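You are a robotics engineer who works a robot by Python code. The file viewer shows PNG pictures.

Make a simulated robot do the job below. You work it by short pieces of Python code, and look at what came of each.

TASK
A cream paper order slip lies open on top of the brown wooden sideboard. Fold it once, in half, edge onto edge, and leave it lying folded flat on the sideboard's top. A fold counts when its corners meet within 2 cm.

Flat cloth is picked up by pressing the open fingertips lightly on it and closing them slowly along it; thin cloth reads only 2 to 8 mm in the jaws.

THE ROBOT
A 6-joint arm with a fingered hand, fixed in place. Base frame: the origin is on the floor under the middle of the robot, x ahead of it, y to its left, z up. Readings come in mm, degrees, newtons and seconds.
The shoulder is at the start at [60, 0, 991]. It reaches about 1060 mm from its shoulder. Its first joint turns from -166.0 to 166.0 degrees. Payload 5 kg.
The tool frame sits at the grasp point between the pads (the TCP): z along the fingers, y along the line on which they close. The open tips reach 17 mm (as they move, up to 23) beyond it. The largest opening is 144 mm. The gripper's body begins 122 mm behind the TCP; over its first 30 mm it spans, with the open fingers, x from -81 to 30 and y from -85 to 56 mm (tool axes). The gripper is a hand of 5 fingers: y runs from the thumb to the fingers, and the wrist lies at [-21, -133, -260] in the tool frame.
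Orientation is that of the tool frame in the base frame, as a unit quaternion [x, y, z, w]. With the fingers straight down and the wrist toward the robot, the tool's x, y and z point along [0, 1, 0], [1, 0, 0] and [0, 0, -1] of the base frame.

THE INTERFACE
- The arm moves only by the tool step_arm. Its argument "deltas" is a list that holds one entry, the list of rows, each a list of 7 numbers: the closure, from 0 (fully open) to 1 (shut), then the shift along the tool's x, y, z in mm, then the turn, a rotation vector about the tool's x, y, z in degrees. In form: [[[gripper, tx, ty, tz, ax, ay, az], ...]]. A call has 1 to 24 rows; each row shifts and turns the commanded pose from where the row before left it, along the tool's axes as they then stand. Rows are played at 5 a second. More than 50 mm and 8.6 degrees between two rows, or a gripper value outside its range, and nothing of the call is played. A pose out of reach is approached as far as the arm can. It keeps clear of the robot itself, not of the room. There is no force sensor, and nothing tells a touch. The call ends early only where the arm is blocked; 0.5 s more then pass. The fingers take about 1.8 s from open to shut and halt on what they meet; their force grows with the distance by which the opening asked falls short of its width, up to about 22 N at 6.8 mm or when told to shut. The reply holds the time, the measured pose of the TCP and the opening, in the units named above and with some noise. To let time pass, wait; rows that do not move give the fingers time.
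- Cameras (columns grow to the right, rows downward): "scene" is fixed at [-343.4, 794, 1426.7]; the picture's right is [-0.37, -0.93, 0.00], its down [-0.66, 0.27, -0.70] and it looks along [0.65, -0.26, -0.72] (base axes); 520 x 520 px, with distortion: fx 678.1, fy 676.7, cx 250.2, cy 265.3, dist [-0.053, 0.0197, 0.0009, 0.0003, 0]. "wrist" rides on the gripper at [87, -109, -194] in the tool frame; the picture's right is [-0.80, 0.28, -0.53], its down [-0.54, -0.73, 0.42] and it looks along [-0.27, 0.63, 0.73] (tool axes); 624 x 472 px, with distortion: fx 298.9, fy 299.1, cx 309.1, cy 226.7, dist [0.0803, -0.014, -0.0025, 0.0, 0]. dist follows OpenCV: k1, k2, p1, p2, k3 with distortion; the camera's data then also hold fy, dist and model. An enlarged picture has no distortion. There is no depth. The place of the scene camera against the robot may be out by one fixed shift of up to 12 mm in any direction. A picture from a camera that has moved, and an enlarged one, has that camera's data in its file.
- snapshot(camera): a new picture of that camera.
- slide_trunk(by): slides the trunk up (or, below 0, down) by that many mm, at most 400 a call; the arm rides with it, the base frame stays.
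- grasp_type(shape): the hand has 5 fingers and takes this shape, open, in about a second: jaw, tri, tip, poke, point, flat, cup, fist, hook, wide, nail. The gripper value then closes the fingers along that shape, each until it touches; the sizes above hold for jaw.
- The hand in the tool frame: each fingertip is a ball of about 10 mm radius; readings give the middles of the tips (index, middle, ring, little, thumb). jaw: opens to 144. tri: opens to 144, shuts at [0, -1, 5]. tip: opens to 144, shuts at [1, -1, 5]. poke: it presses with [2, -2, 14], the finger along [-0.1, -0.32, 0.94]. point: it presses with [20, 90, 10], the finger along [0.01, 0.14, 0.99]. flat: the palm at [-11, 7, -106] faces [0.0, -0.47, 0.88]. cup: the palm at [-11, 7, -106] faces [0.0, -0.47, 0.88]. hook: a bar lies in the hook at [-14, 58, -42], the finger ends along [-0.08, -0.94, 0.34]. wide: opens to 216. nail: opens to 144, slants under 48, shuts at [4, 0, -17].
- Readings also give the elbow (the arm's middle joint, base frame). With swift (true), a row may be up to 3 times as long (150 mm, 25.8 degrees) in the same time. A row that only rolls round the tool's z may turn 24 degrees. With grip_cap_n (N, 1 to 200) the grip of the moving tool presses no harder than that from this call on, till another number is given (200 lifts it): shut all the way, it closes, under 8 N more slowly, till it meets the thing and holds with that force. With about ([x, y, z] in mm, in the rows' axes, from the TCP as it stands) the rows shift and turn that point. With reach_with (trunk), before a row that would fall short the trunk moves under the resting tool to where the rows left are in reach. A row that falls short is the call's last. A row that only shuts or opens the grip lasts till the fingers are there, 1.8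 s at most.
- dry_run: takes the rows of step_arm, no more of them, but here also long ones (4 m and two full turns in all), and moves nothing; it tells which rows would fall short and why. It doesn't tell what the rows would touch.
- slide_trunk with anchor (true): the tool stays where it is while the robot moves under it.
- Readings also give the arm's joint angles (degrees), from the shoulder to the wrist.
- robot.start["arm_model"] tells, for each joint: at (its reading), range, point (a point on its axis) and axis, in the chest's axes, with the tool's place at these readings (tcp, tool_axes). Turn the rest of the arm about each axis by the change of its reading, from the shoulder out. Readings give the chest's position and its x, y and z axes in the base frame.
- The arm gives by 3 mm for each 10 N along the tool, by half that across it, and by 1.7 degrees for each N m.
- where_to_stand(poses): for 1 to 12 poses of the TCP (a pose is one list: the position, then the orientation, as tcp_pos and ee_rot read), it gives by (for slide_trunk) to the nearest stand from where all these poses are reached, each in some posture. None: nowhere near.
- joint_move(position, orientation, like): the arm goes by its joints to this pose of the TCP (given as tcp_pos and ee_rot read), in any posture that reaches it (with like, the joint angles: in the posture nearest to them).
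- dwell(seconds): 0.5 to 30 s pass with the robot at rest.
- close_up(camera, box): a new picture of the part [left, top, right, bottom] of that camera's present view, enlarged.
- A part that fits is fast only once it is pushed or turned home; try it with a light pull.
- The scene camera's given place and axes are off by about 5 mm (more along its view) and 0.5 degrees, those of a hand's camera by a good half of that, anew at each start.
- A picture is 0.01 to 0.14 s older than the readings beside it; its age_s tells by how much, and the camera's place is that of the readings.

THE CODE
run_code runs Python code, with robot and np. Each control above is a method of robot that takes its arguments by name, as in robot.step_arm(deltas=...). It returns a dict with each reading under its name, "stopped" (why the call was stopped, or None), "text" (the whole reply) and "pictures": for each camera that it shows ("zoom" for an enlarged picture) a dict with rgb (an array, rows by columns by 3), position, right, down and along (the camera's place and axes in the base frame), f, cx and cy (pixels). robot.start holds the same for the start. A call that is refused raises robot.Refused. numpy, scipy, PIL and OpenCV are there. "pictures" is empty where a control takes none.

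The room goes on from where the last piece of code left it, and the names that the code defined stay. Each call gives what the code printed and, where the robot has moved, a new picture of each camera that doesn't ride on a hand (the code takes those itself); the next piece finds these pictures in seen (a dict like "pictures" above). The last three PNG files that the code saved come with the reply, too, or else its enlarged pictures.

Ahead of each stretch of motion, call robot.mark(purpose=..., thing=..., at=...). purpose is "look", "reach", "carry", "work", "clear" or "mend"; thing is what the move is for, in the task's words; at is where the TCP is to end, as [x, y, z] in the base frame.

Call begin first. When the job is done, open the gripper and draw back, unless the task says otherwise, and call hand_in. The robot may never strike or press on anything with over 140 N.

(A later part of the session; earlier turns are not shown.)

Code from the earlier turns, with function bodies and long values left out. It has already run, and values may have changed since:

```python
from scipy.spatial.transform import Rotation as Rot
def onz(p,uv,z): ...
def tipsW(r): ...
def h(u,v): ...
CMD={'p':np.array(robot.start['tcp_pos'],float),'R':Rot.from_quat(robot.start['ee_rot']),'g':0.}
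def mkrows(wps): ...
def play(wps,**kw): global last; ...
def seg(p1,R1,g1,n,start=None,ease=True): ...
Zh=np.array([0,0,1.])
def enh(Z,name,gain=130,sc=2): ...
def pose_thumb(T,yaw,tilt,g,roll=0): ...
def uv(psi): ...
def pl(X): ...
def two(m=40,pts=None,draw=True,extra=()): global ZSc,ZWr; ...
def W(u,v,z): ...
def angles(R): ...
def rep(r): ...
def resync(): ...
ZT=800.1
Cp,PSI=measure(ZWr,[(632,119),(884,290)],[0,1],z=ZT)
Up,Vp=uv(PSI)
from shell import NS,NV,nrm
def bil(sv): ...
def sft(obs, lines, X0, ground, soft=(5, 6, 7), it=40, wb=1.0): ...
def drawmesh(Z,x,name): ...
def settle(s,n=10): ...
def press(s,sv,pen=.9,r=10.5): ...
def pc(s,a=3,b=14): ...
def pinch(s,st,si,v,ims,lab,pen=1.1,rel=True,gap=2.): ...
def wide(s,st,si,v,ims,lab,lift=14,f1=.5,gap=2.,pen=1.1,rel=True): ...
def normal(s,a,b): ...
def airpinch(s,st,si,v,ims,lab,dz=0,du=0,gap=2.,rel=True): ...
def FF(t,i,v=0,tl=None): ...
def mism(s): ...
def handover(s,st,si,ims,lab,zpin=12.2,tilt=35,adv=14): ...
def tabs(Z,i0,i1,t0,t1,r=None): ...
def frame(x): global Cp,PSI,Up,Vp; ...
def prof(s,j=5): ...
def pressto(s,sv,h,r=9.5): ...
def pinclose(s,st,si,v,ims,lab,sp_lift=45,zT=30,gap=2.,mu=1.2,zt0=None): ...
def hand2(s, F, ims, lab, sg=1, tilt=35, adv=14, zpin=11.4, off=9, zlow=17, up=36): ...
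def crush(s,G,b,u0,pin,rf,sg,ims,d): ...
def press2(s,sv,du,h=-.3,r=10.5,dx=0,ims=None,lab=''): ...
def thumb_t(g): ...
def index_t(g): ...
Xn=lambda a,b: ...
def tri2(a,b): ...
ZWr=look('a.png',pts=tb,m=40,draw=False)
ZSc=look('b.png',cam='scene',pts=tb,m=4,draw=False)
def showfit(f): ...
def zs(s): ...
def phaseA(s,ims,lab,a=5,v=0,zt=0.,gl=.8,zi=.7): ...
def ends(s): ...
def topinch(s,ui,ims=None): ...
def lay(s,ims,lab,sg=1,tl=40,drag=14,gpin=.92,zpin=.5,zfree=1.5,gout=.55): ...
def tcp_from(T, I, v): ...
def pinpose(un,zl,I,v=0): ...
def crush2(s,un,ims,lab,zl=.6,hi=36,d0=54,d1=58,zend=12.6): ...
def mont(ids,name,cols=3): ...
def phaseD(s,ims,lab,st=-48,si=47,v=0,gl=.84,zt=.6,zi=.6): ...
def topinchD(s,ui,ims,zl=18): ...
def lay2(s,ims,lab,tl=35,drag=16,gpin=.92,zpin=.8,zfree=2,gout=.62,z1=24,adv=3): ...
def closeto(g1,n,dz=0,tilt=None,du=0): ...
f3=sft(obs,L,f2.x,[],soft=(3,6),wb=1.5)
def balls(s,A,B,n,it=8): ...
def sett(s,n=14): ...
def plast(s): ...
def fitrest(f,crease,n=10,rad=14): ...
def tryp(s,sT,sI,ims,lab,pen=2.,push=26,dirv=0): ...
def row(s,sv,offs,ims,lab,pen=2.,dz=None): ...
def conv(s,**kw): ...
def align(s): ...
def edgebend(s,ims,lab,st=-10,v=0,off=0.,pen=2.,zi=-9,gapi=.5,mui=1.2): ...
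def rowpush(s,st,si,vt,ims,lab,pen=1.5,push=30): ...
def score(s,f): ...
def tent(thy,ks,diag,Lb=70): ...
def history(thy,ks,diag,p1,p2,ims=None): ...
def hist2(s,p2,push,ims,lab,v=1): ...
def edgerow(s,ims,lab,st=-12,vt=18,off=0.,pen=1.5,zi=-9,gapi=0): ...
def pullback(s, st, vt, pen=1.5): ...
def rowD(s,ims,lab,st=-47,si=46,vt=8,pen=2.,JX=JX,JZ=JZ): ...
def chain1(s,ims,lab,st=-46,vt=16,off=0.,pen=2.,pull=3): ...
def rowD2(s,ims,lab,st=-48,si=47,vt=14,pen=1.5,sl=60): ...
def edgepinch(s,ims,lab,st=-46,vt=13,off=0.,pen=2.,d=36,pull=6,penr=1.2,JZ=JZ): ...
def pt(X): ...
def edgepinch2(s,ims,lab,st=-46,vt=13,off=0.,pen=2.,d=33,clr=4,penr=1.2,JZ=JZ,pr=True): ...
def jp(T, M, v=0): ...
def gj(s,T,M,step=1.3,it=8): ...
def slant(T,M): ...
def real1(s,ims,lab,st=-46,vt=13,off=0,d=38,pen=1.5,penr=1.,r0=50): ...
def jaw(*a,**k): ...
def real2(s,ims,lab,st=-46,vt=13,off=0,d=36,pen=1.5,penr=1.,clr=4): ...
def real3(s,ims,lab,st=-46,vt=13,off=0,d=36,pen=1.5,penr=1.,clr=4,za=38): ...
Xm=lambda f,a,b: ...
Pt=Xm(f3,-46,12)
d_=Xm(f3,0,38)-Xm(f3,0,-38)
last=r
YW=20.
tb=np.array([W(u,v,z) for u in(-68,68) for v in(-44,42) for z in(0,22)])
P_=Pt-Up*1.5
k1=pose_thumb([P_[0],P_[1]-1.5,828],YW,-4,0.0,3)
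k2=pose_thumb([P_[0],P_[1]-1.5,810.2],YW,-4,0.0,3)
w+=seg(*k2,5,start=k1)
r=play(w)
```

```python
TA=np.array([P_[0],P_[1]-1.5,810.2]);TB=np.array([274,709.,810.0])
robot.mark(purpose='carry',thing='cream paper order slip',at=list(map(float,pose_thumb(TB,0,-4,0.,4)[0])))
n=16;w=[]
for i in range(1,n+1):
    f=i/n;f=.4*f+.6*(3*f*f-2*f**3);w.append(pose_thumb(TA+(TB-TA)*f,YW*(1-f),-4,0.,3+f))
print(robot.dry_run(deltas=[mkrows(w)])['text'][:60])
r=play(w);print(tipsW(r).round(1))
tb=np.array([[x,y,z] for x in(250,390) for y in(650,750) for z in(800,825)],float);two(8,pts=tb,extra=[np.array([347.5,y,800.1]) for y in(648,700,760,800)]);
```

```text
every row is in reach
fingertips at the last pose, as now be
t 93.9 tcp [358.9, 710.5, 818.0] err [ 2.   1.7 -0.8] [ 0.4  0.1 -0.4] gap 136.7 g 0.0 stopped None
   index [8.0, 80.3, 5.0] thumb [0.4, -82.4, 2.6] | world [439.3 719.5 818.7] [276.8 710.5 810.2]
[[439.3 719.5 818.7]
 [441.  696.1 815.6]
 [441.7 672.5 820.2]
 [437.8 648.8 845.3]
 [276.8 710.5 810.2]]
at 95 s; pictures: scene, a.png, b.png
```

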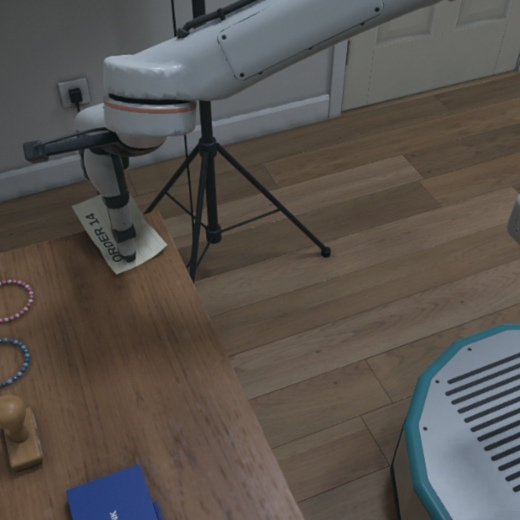

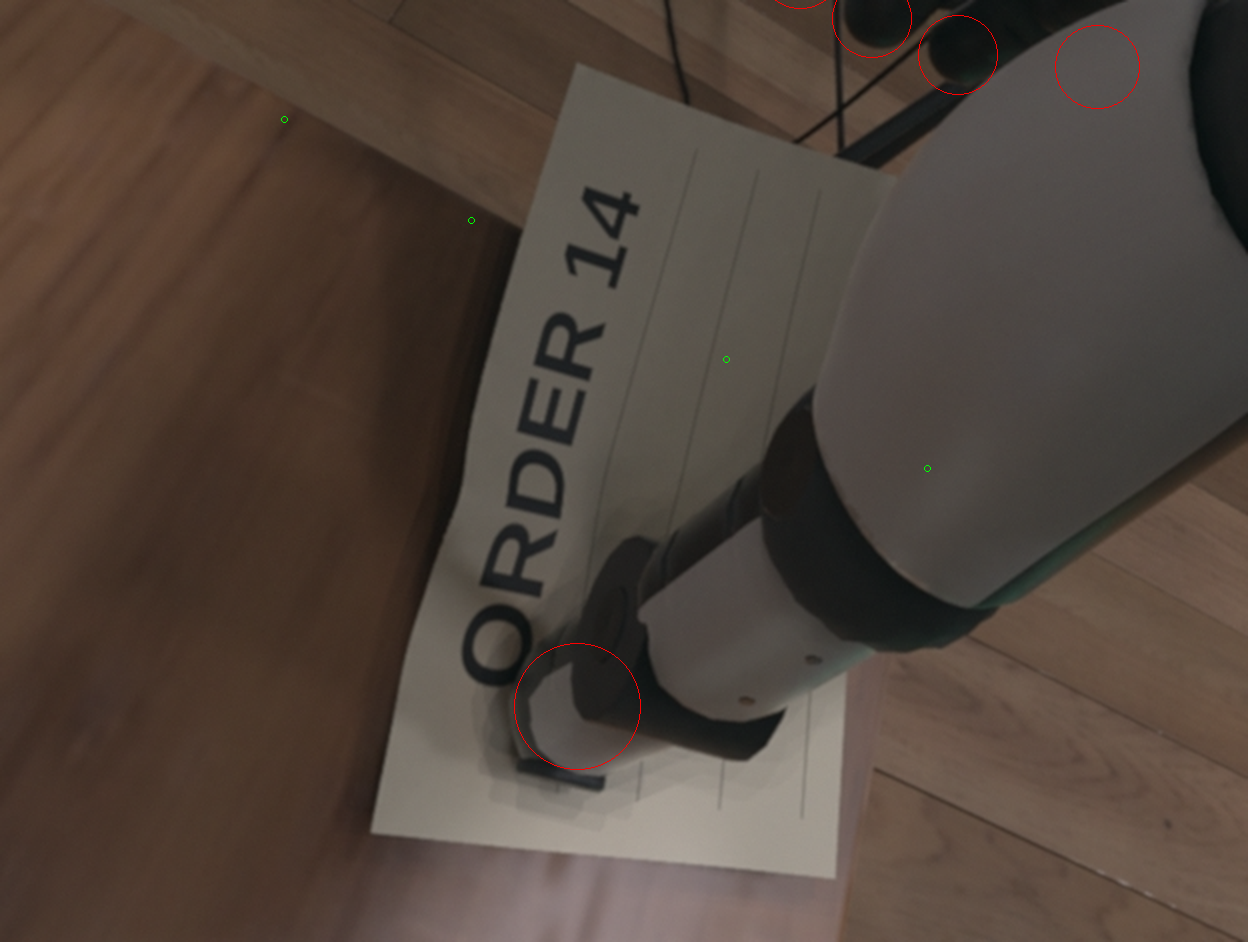

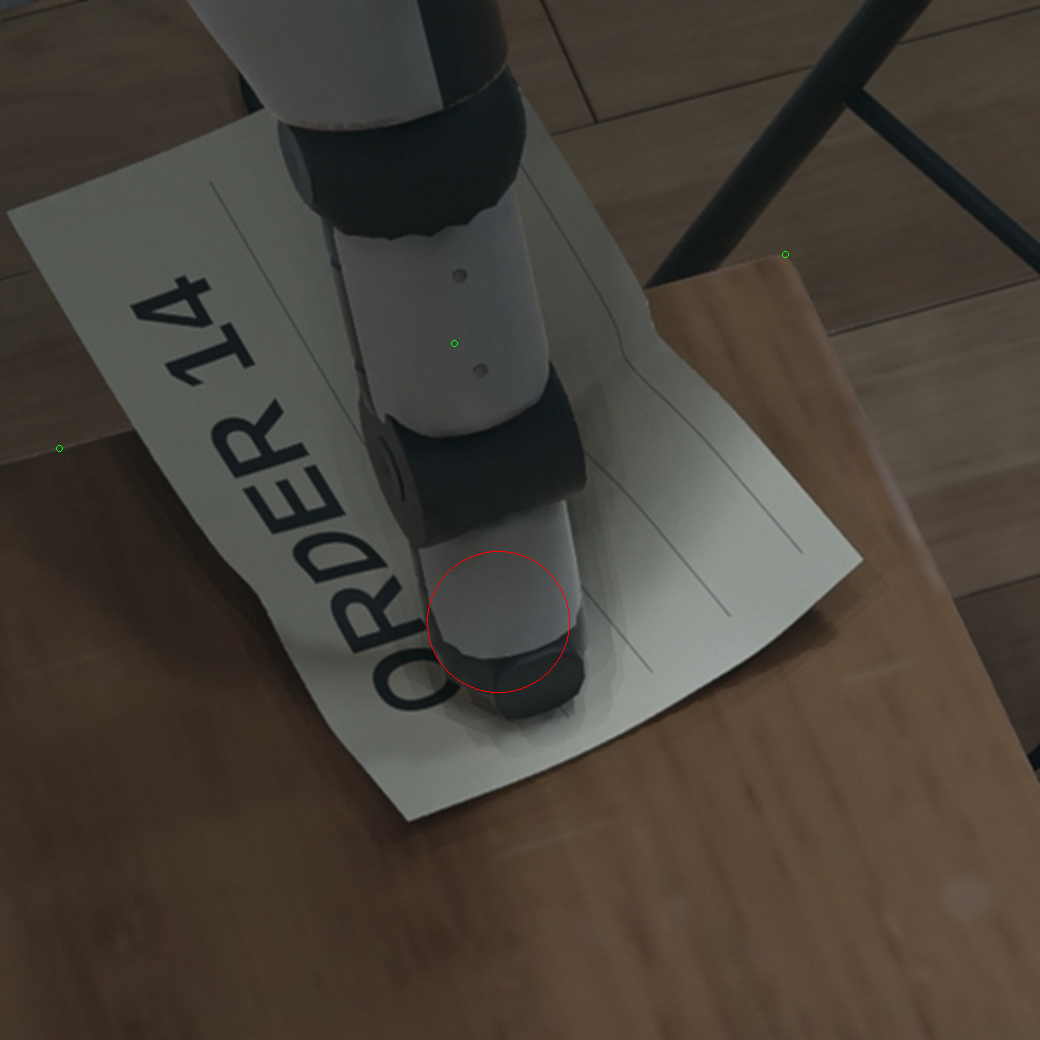

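```python
ZL_=tipsW(last)[4][2]-11.9;print('local top',ZL_)
E=np.array([onz(ZWr,h(*q),ZL_) for q in[(110,0),(200,52),(290,103),(380,152),(470,201),(520,229)]]);print(E.round(1))
print('front edge',np.array([onz(ZWr,h(*q),ZL_) for q in[(888,660),(862,800),(843,930)]]).round(1))
print('scene edge',np.array([onz(ZSc,h(*q),800.1) for q in[(0,464),(130,432),(660,286),(780,256)]]).round(1))
def shifted(Z,d):Z=dict(Z);Z['position']=np.array(Z['position'])+d;return Z
bias=np.array([E[-2:,0].mean()-347.5,0,ZL_-800.1]);Zs=shifted(ZSc,bias);Zs['w']=.4
obs=[(ZWr,(576,62),(63.5,38.1)),(ZWr,(370,833),(-63.5,38.1)),(ZWr,(835,878),(-63.5,-38.1)),(ZWr,(697,149),(56,9.1)),(ZWr,(758,170),(56,-4.6)),(ZWr,(820,188),(56,-18.3)),
(ZWr,(638,801),(-56,-4.6)),(ZWr,(720,810),(-56,-18.3)),(ZWr,(802,818),(-56,-32)),(ZWr,(462,488),(-15.9,38.1)),
(Zs,(6,211),(63.5,38.1)),(Zs,(408,821),(-63.5,38.1)),(Zs,(863,560),(-63.5,-38.1)),(Zs,(210,181),(56,9.1)),(Zs,(653,673),(-56,-4.6)),(Zs,(730,616),(-56,-18.3)),(Zs,(803,553),(-56,-32)),(Zs,(656,332),(-15.9,-38.1))]
L=[(ZWr,q,38.1) for q in[(524,225),(490,335),(470,425),(435,560),(403,675),(385,760)]]+[(ZWr,q,9.1) for q in[(660,290),(620,445),(590,575)]]+[(ZWr,q,-4.6) for q in[(725,305),(690,450),(672,530)]]+[(ZWr,q,-18.3) for q in[(795,310),(772,425),(723,770)]]+[(ZWr,q,-32) for q in[(810,700)]]+[(ZWr,q,-38.1) for q in[(846,680)]]
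L+=[(Zs,q,-38.1) for q in[(530,100),(590,205),(640,290),(720,395),(800,490)]]+[(Zs,q,38.1) for q in[(130,425),(200,525),(330,722)]]
def moved(f,c,yaw):
    X=f.x-f.x[8*NV+5];X[:,2]=f.x[:,2]-799;a=np.radians(yaw-PSI);R=np.array([[np.cos(a),-np.sin(a),0],[np.sin(a),np.cos(a),0],[0,0,1]]);return X@R.T+c
ZT0=ZT;ZT=ZL_
f4=sft(obs,L,moved(f3,[322,706,ZL_],8),[(-46,14)],soft=(3,6),wb=2.);ZT=ZT0
def sh2(f):
    Q=f.x.reshape(NS,NV,3);print((Q[:,[0,2,5,8,10],2].T-ZL_).round(0));print('s0 line',Q[8,[0,5,10]].round(1));d=Q[8,10]-Q[8,0];e=Q[16,5]-Q[0,5];print('yaw s0',np.degrees(np.arctan2(-d[0],d[1])).round(1),'axis',np.degrees(np.arctan2(e[1],e[0])).round(1))
    T=tipsW(last)[4];g=np.array([(a,b) for a in np.arange(-63,0,.5) for b in np.arange(-10,30,.5)]);P=bil(g)@f.x;k=np.argmin(np.linalg.norm(P[:,:2]-T[:2],axis=1));print('thumb over',g[k])
sh2(f4);drawmesh(ZWr,f4.x,'a.png');drawmesh(Zs,f4.x,'b.png')
```

```text
local top 798.2751558530595
[[352.8 838.2 798.3]
 [352.3 819.9 798.3]
 [352.  801.1 798.3]
 [352.  781.8 798.3]
 [352.1 761.8 798.3]
 [352.  750.3 798.3]]
front edge [[308.6 648.4 798.3]
 [284.6 648.7 798.3]
 [265.4 648.  798.3]]
scene edge [[347.6 768.8 800.1]
 [347.  749.5 800.1]
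 [348.  667.8 800.1]
 [347.5 648.9 800.1]]
rms 0.4
[[14. 15. 16. 17. 21. 25. 29. 28. 27. 26. 26. 27. 28. 30. 32. 34. 36.]
 [ 9.  9. 10. 10. 13. 17. 21. 19. 19. 19. 20. 21. 23. 25. 27. 29. 32.]
 [ 2.  2.  2.  2.  3.  4.  7.  7.  9. 11. 13. 15. 18. 20. 23. 25. 28.]
 [ 0.  1.  1.  2.  2.  3.  5.  6.  7.  9. 12. 14. 17. 19. 22. 25. 27.]
 [ 4.  3.  3.  4.  5.  7.  9.  9. 10. 11. 12. 14. 17. 19. 22. 25. 28.]]
s0 line [[325.6 675.5 825. ]
 [322.7 708.9 807.1]
 [314.7 745.7 808. ]]
yaw s0 8.8 axis 12.2
thumb over [-45.5  11.5]
at 95 s; pictures: a.png, b.png
```

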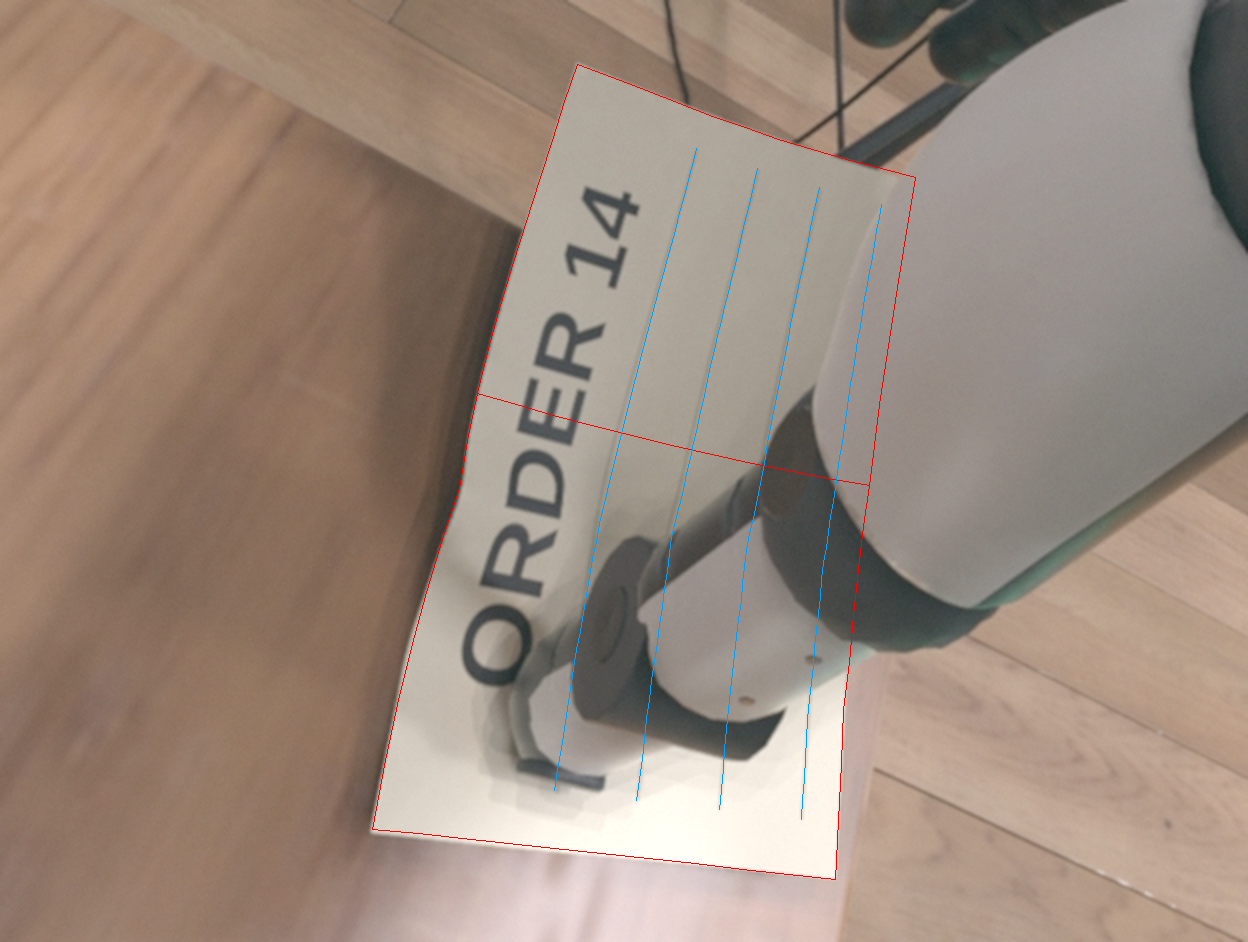

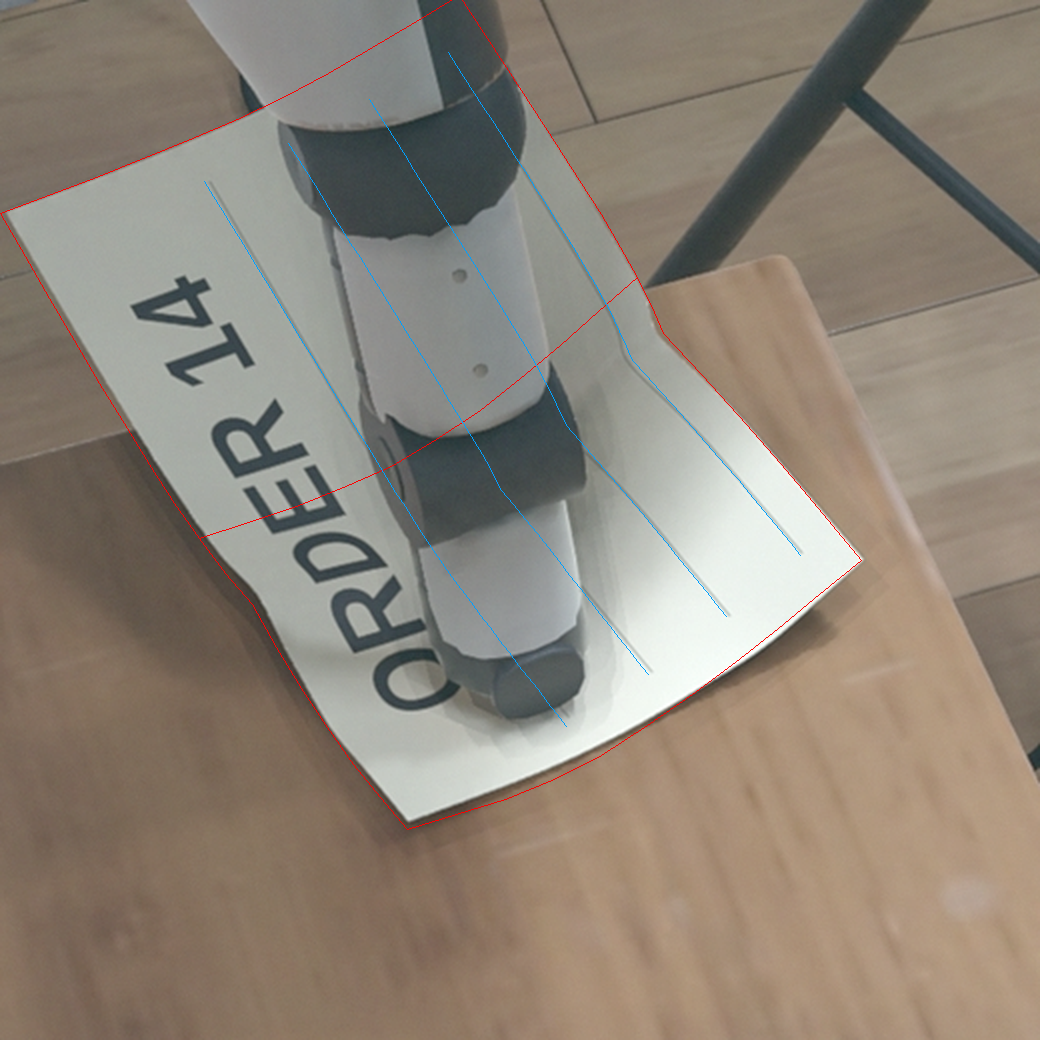

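```python
ZL_=800.1
def mid_t(g):return np.array([0,81.5-72.*g,6.2])
def hn(sl):a=np.radians(sl);return max(0,9.5*np.sin(a)+7.3*np.cos(a)+1.2-10.5)
def tg(span,dh):
    # closure and tilt for the finger row lying 'span' ahead of the thumb centre and 'dh' above it
    P=jp((0,0),(span,dh));return P[3],P[4]
def sl_(tilt,g):return 5+25*g-tilt
ROLL=4.
TC=np.array([274,709.,810.0]);SL0=sl_(-4,0)
def hold(T,yaw,span,dh,roll=None,sl0=None):
    # T: thumb centre as commanded at slant SL0; it rolls as the thumb turns, so the paper stays
    tl,g=tg(span,dh);sl=sl_(tl,g);U,_=uv(yaw)
    Tn=T+U*np.radians((SL0 if sl0 is None else sl0)-sl)*10.5+Zh*hn(sl)
    return pose_thumb(Tn,yaw,tl,g,ROLL if roll is None else roll)
robot.mark(purpose='work',thing='cream paper order slip',at=list(map(float,hold(TC,12,80,20)[0])))
w=[hold(TC,y,sp,dh) for y,sp,dh in((1,161,15),(3,154,24),(5.5,146,32),(8,138,38),(10,130,41),(11.5,124,42),(12,121,42))]
print([np.round(angles(x[1]),1).tolist()+[round(x[2],2)] for x in w])
print(robot.dry_run(deltas=[mkrows(w)])['text'][:60])
r=play(w);print(tipsW(r).round(1))
tb=np.array([[x,y,z] for x in(255,400) for y in(660,765) for z in(800,845)],float);two(6,pts=tb);
```

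```text
[[1.0, -6.4, 4.0, np.float64(0.02)], [3.0, -10.0, 4.0, np.float64(0.06)], [5.5, -13.5, 4.0, np.float64(0.11)], [8.0, -16.6, 4.0, np.float64(0.15)], [10.0, -18.7, 4.0, np.float64(0.2)], [11.5, -19.9, 4.0, np.float64(0.24)], [12.0, -20.4, 4.0, np.float64(0.26)]]
every row is in reach
fingertips at the last pose, as now be
t 97.4 tcp [328.5, 722.9, 838.9] err [0.2 2.6 1.2] [ 0.1  0.3 -0. ] gap 112.4 g 0.255 stopped None
   index [8.6, 73.5, 6.5] thumb [0.6, -62.9, 4.4] | world [396.  746.5 858.9] [272.1 711.8 813. ]
[[396.  746.5 858.9]
 [393.1 720.2 855. ]
 [397.4 697.5 858.8]
 [398.4 674.2 877. ]
 [272.1 711.8 813. ]]
at 98 s; pictures: scene, a.png, b.png
```

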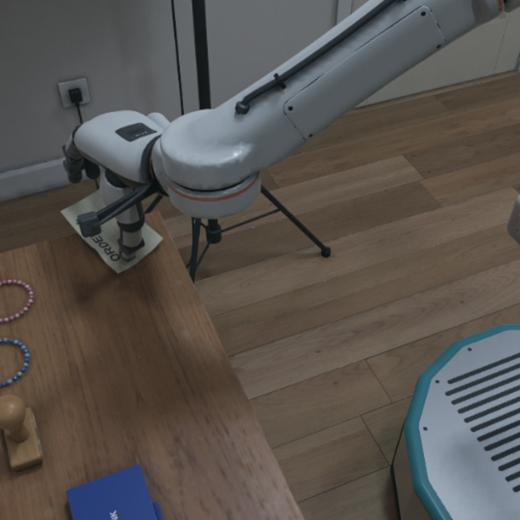

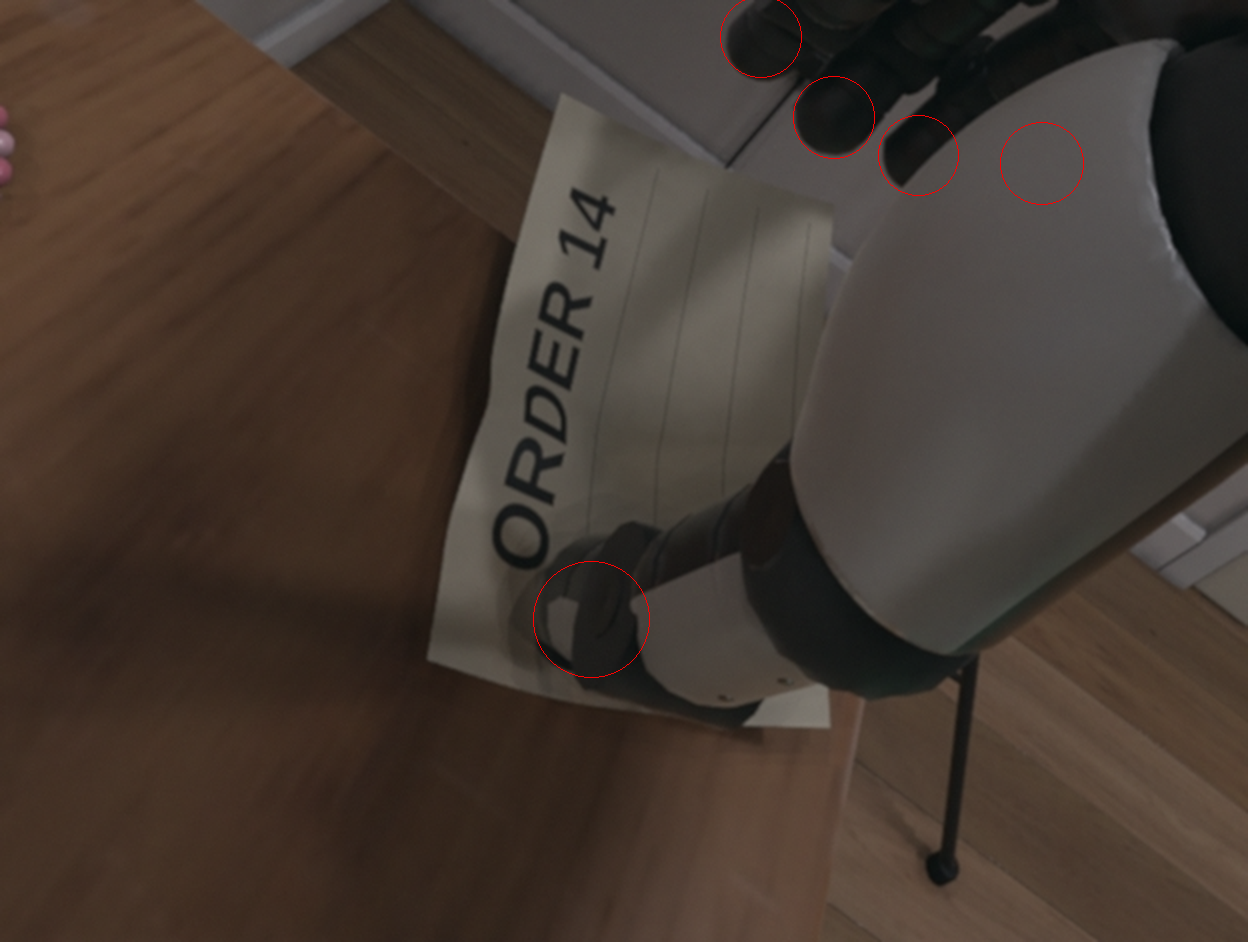

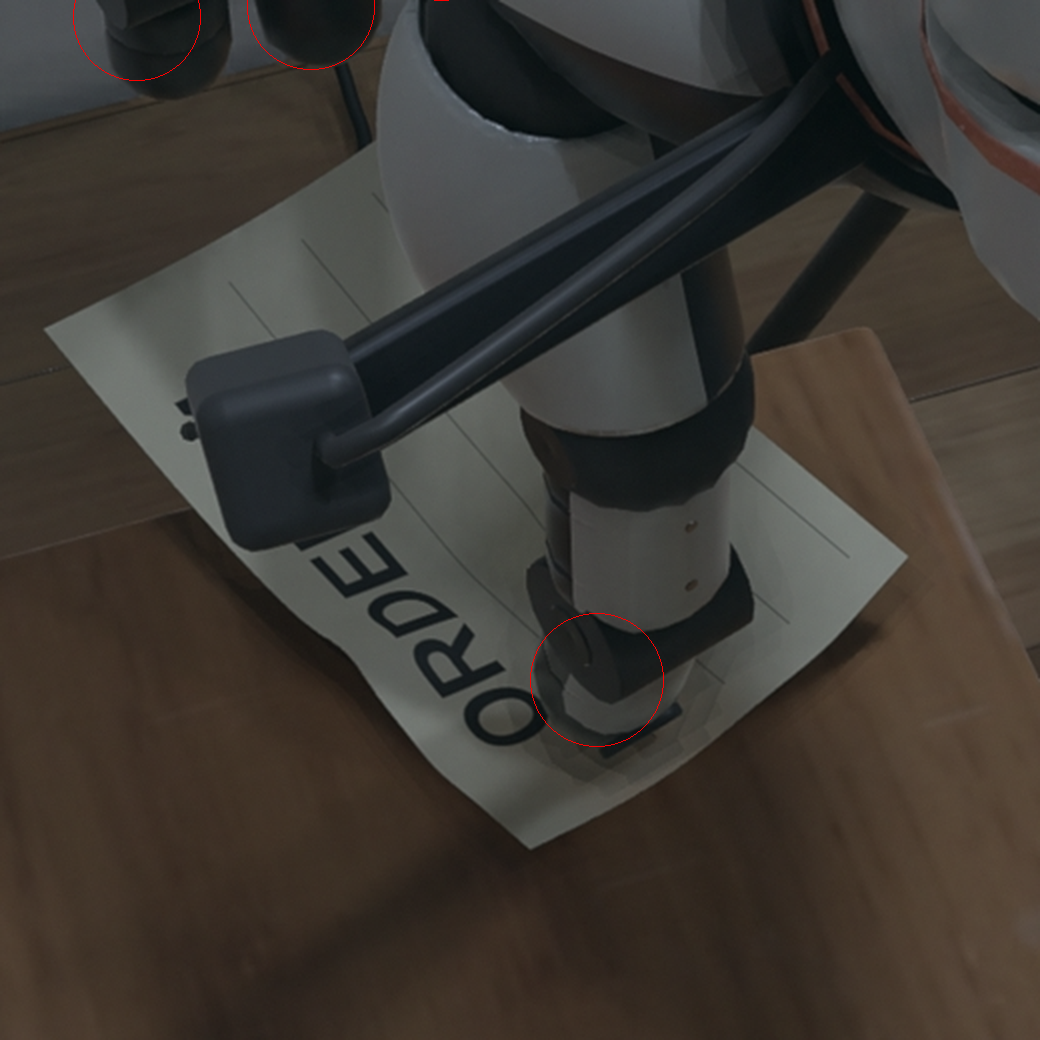

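```python
print(last['fingertips'])
E=np.array([onz(ZWr,h(*q),ZL_) for q in[(200,3),(290,69),(400,155),(505,236)]]);print(E.round(1))
bias=np.array([E[-2:,0].mean()-347.5,0,0]);Zs=shifted(ZSc,bias);Zs['w']=.4
obs=[(ZWr,(562,93),(63.5,38.1)),(ZWr,(427,659),(-63.5,38.1)),(ZWr,(830,727),(-63.5,-38.1)),(ZWr,(834,207),(63.5,-38.1)),(ZWr,(658,169),(56,9.1)),(ZWr,(708,190),(56,-4.6)),(ZWr,(758,209),(56,-18.3)),(ZWr,(809,224),(56,-32)),(ZWr,(489,404),(-15.9,38.1)),
(Zs,(44,329),(63.5,38.1)),(Zs,(530,850),(-63.5,38.1)),(Zs,(908,557),(-63.5,-38.1)),(Zs,(230,283),(56,9.1)),(Zs,(302,240),(56,-4.6)),(Zs,(374,193),(56,-18.3)),(Zs,(723,682),(-56,-4.6)),(Zs,(790,623),(-56,-18.3)),(Zs,(850,557),(-56,-32))]
L=[(ZWr,q,38.1) for q in[(515,245),(495,335),(468,465),(446,540)]]+[(ZWr,q,9.1) for q in[(625,300),(598,430),(588,525)]]+[(ZWr,q,-4.6) for q in[(682,320),(660,450),(656,520)]]+[(ZWr,q,-18.3) for q in[(740,330),(724,485)]]+[(ZWr,q,-32) for q in[(797,400)]]
ZT=ZL_;f5=sft(obs,L,(f4.x-[276,711,0])@Rot.from_euler('z',10,degrees=True).as_matrix().T+[276,711,1.8],[(-50,14)],soft=(3,6),wb=2.);ZT=ZT0
sh2(f5);print(Xm(f5,-46,12))
```

```text
[[8.6, 73.5, 6.5], [-16.5, 64.3, 5.4], [-39.3, 65.1, -0.1], [-60.8, 67.8, -20.2], [0.6, -62.9, 4.4]]
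[[349.7 854.9 800.1]
 [350.3 829.4 800.1]
 [349.6 797.  800.1]
 [349.2 766.  800.1]]
rms 0.99
[[12.  9.  6.  2.  5.  8. 12. 16. 20. 22. 23. 23. 24. 25. 28. 31. 34.]
 [ 8.  6.  3.  1.  3.  5.  8. 11. 15. 17. 18. 19. 20. 22. 25. 28. 31.]
 [ 3.  2.  1. -1.  0.  1.  2.  4.  7.  9. 11. 13. 15. 18. 21. 25. 28.]
 [ 2.  1.  0.  0.  1.  3.  5.  5.  6.  7.  9. 11. 14. 17. 21. 24. 28.]
 [ 3.  2.  2.  2.  4.  6.  9.  8.  8.  9. 10. 12. 14. 17. 21. 25. 28.]]
s0 line [[336.9 684.1 819.7]
 [327.1 718.7 807. ]
 [313.3 753.6 808.5]]
yaw s0 18.8 axis 21.4
thumb over [-54.5  14. ]
[280.8 713.3 800.1]
at 98 s; pictures: none, as the robot has not moved
```

```python
TC=np.array([275.5,709.6,810.3])
w=[hold(TC+Zh*z,y,sp,dh) for z,y,sp,dh in((4,12,119,42),(8,14,114,40),(9,17,105,35),(9,19.5,95,27),(7,21,86,18),(4,21,80,11),(1.5,21,78,7),(0,21,78,5))]
r=play(w);print(tipsW(r).round(1),r['fingertips'])
tb=np.array([[x,y,z] for x in(250,395) for y in(660,780) for z in(800,820)],float);two(6,pts=tb);
```

```text
t 100.1 tcp [310.0, 724.6, 821.6] err [0.4 2.2 2.3] [0.1 0.3 0. ] gap 56.0 g 0.602 stopped None
   index [8.7, 38.3, 6.0] thumb [0.0, -37.4, 4.2] | world [342.8 746.9 819.7] [275.4 711.7 814.1]
[[342.8 746.9 819.7]
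 [352.1 725.  818.1]
 [356.4 700.3 821.8]
 [366.9 679.8 837.9]
 [275.4 711.7 814.1]] [[8.7, 38.3, 6.0], [-15.2, 39.0, 5.9], [-39.4, 34.5, -0.1], [-61.0, 38.4, -17.6], [0.0, -37.4, 4.2]]
at 100 s; pictures: scene, a.png, b.png
```

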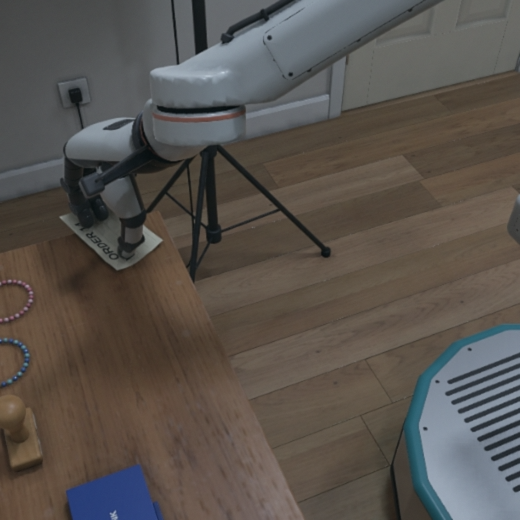

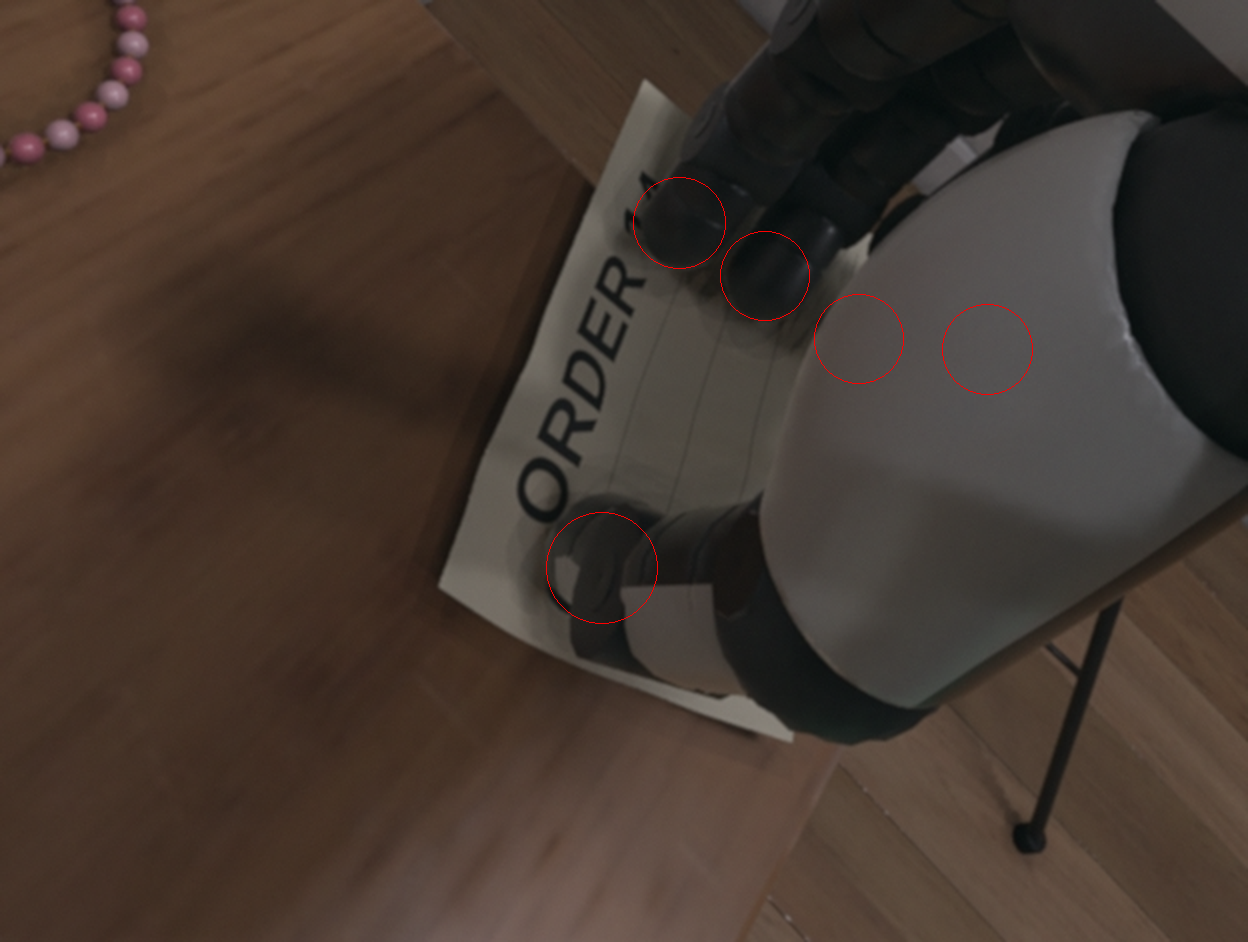

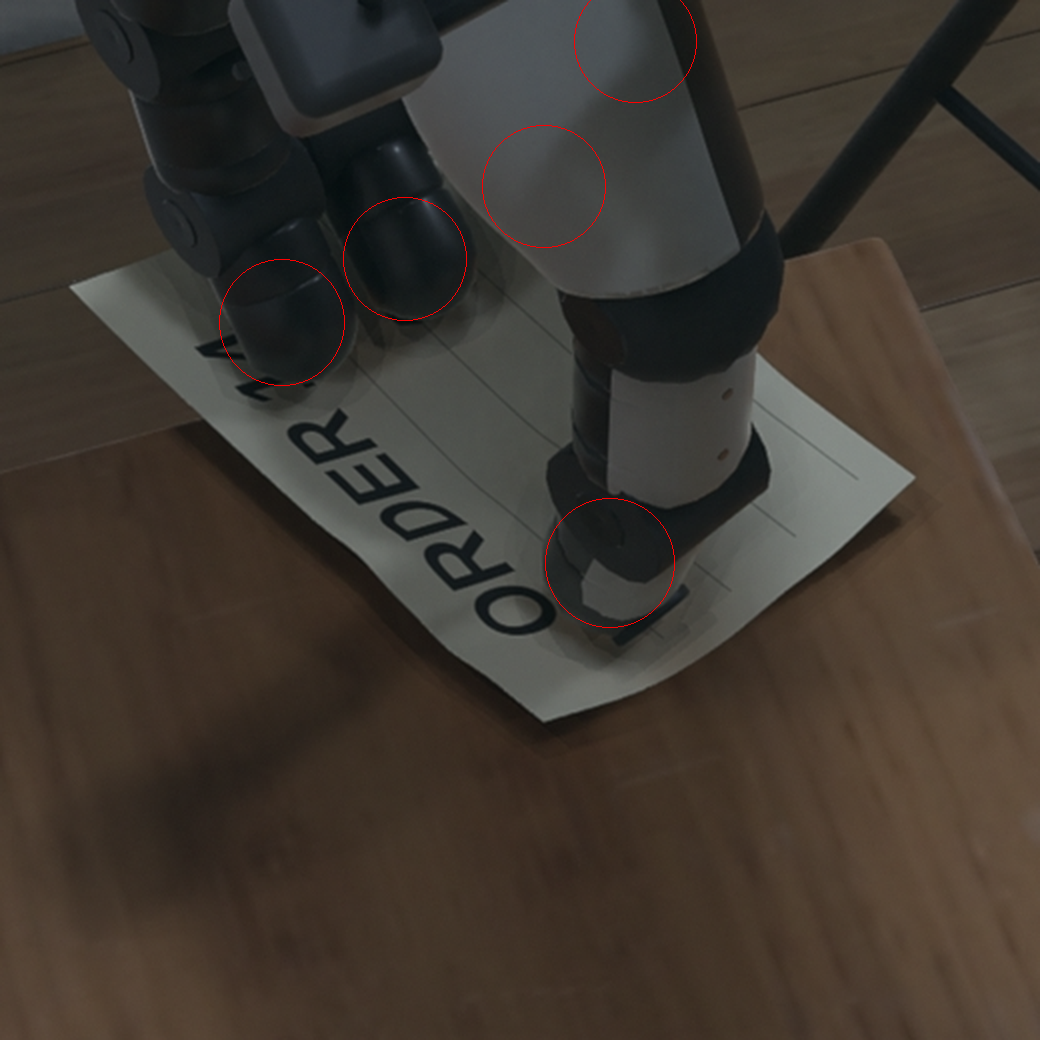

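```python
E=np.array([onz(ZWr,h(*q),ZL_) for q in[(425,3),(470,55),(530,120),(588,181)]]);print(E.round(1))
bias=np.array([E[-2:,0].mean()-347.5,0,0]);Zs=shifted(ZSc,bias);Zs['w']=.4
obs=[(ZWr,(645,79),(63.5,38.1)),(ZWr,(438,586),(-63.5,38.1)),(ZWr,(792,742),(-63.5,-38.1)),
(Zs,(69,287),(63.5,38.1)),(Zs,(544,722),(-63.5,38.1)),(Zs,(916,478),(-63.5,-38.1)),(Zs,(663,639),(-56,9.1)),(Zs,(731,591),(-56,-4.6)),(Zs,(796,537),(-56,-18.3)),(Zs,(859,480),(-56,-32))]
L=[(ZWr,q,38.1) for q in[(594,188),(552,285),(525,365),(484,455)]]+[(ZWr,q,9.1) for q in[(672,300),(635,400),(612,480)]]+[(ZWr,q,-4.6) for q in[(722,330),(692,420),(672,500)]]+[(ZWr,q,-18.3) for q in[(775,360),(757,440),(743,495)]]
L+=[(Zs,q,38.1) for q in[(198,417),(320,522),(360,553),(450,652)]]+[(Zs,q,9.1) for q in[(400,405),(470,478),(540,535)]]+[(Zs,q,-4.6) for q in[(450,345),(530,422)]]
ZT=ZL_;f6=sft(obs,L,f5.x*[1,1,.4]+[0,0,.6*ZL_],[(-52,14)],soft=(3,6),wb=2.);ZT=ZT0
sh2(f6);drawmesh(ZWr,f6.x,'a.png')
```

```text
[[350.5 826.8 800.1]
 [349.5 810.1 800.1]
 [349.2 788.9 800.1]
 [349.2 769.  800.1]]
rms 0.71
[[ 8.  6.  5.  2.  5.  7.  9.  9.  9. 10. 10. 10. 10. 10. 10. 11. 11.]
 [ 5.  4.  3.  1.  3.  4.  6.  6.  7.  7.  7.  7.  7.  8.  8.  8.  9.]
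 [ 1.  1.  0. -1. -0.  0.  1.  1.  2.  3.  4.  4.  5.  5.  6.  6.  7.]
 [ 2.  2.  2.  2.  3.  3.  4.  4.  4.  5.  6.  6.  7.  8.  8.  9. 10.]
 [ 8.  7.  7.  7.  7.  8. 10. 10.  9.  9. 10. 11. 11. 12. 13. 14. 16.]]
s0 line [[340.4 685.6 809.5]
 [326.8 720.5 802.3]
 [312.3 754.7 809. ]]
yaw s0 22.1 axis 22.2
thumb over [-51.   11.5]
at 100 s; pictures: a.png
```

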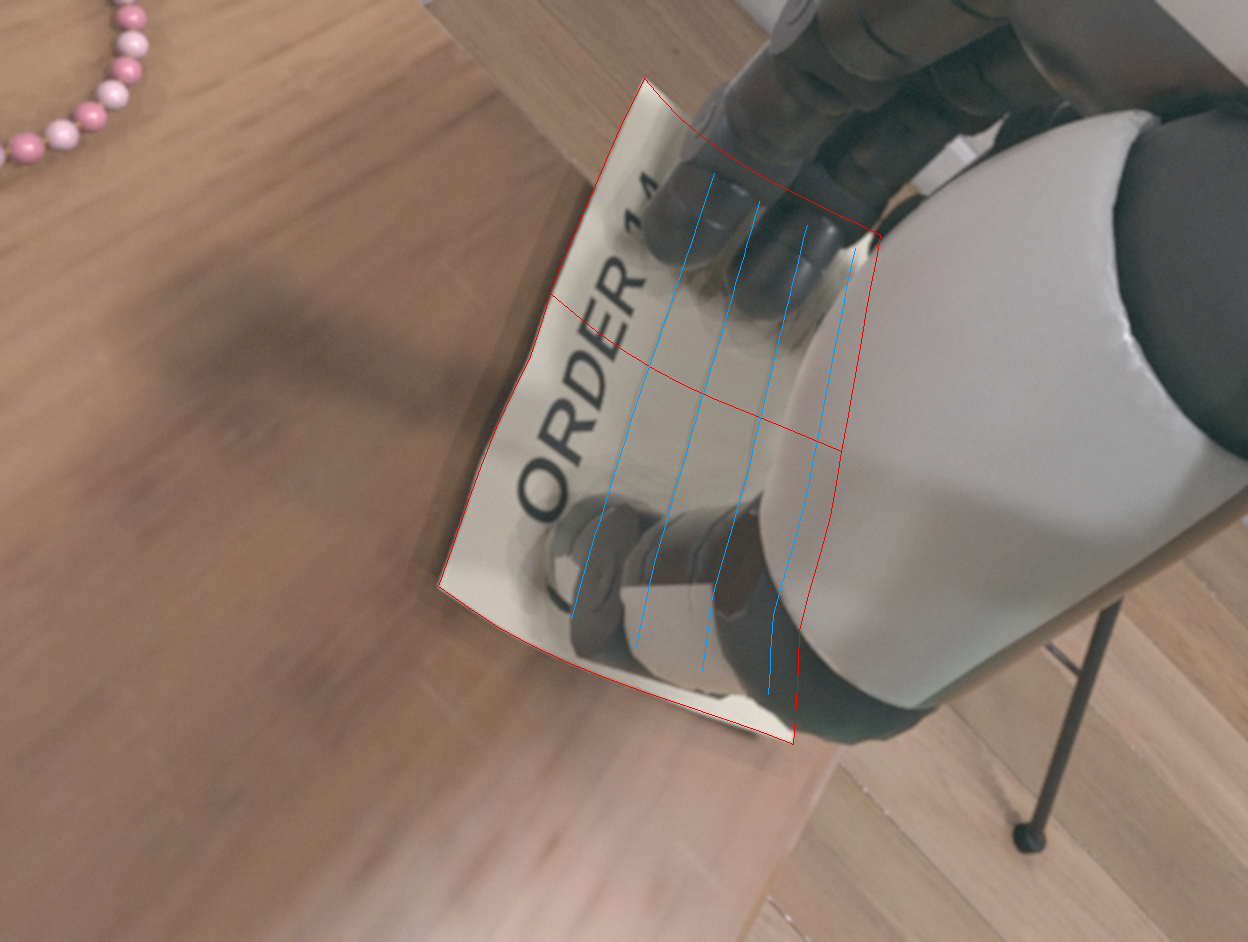

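```python
T0c=CMD['p']+CMD['R'].apply(thumb_t(CMD['g']));print(T0c)
tl,g=tg(78,5);T1c=np.array([297.3,709.,T0c[2]+.3])
robot.mark(purpose='carry',thing='cream paper order slip',at=list(map(float,pose_thumb(T1c,-1.2,tl,g,ROLL)[0])))
n=9;w=[]
for i in range(1,n+1):
    f=i/n;f=.4*f+.6*(3*f*f-2*f**3);w.append(pose_thumb(T0c+(T1c-T0c)*f,21+(-1.2-21)*f,tl,g,ROLL))
r=play(w);print(tipsW(r).round(1),r['fingertips'])
tb=np.array([[x,y,z] for x in(275,420) for y in(655,745) for z in(800,820)],float);two(6,pts=tb);
```

```text
[272.7 708.5 811.7]
t 102.4 tcp [336.1, 709.3, 821.4] err [-0.6  1.4  1.8] [0.1 0.1 0. ] gap 48.6 g 0.602 stopped None
   index [7.6, 35.5, 5.3] thumb [0.1, -35.7, 3.6] | world [372.  716.5 819.9] [300.9 710.4 814.6]
[[372.  716.5 819.9]
 [370.1 693.7 818.7]
 [366.  670.  821.6]
 [366.4 647.1 836.7]
 [300.9 710.4 814.6]] [[7.6, 35.5, 5.3], [-15.2, 33.9, 4.7], [-38.7, 30.6, -0.2], [-60.5, 32.9, -16.8], [0.1, -35.7, 3.6]]
at 102 s; pictures: scene, a.png, b.png
```

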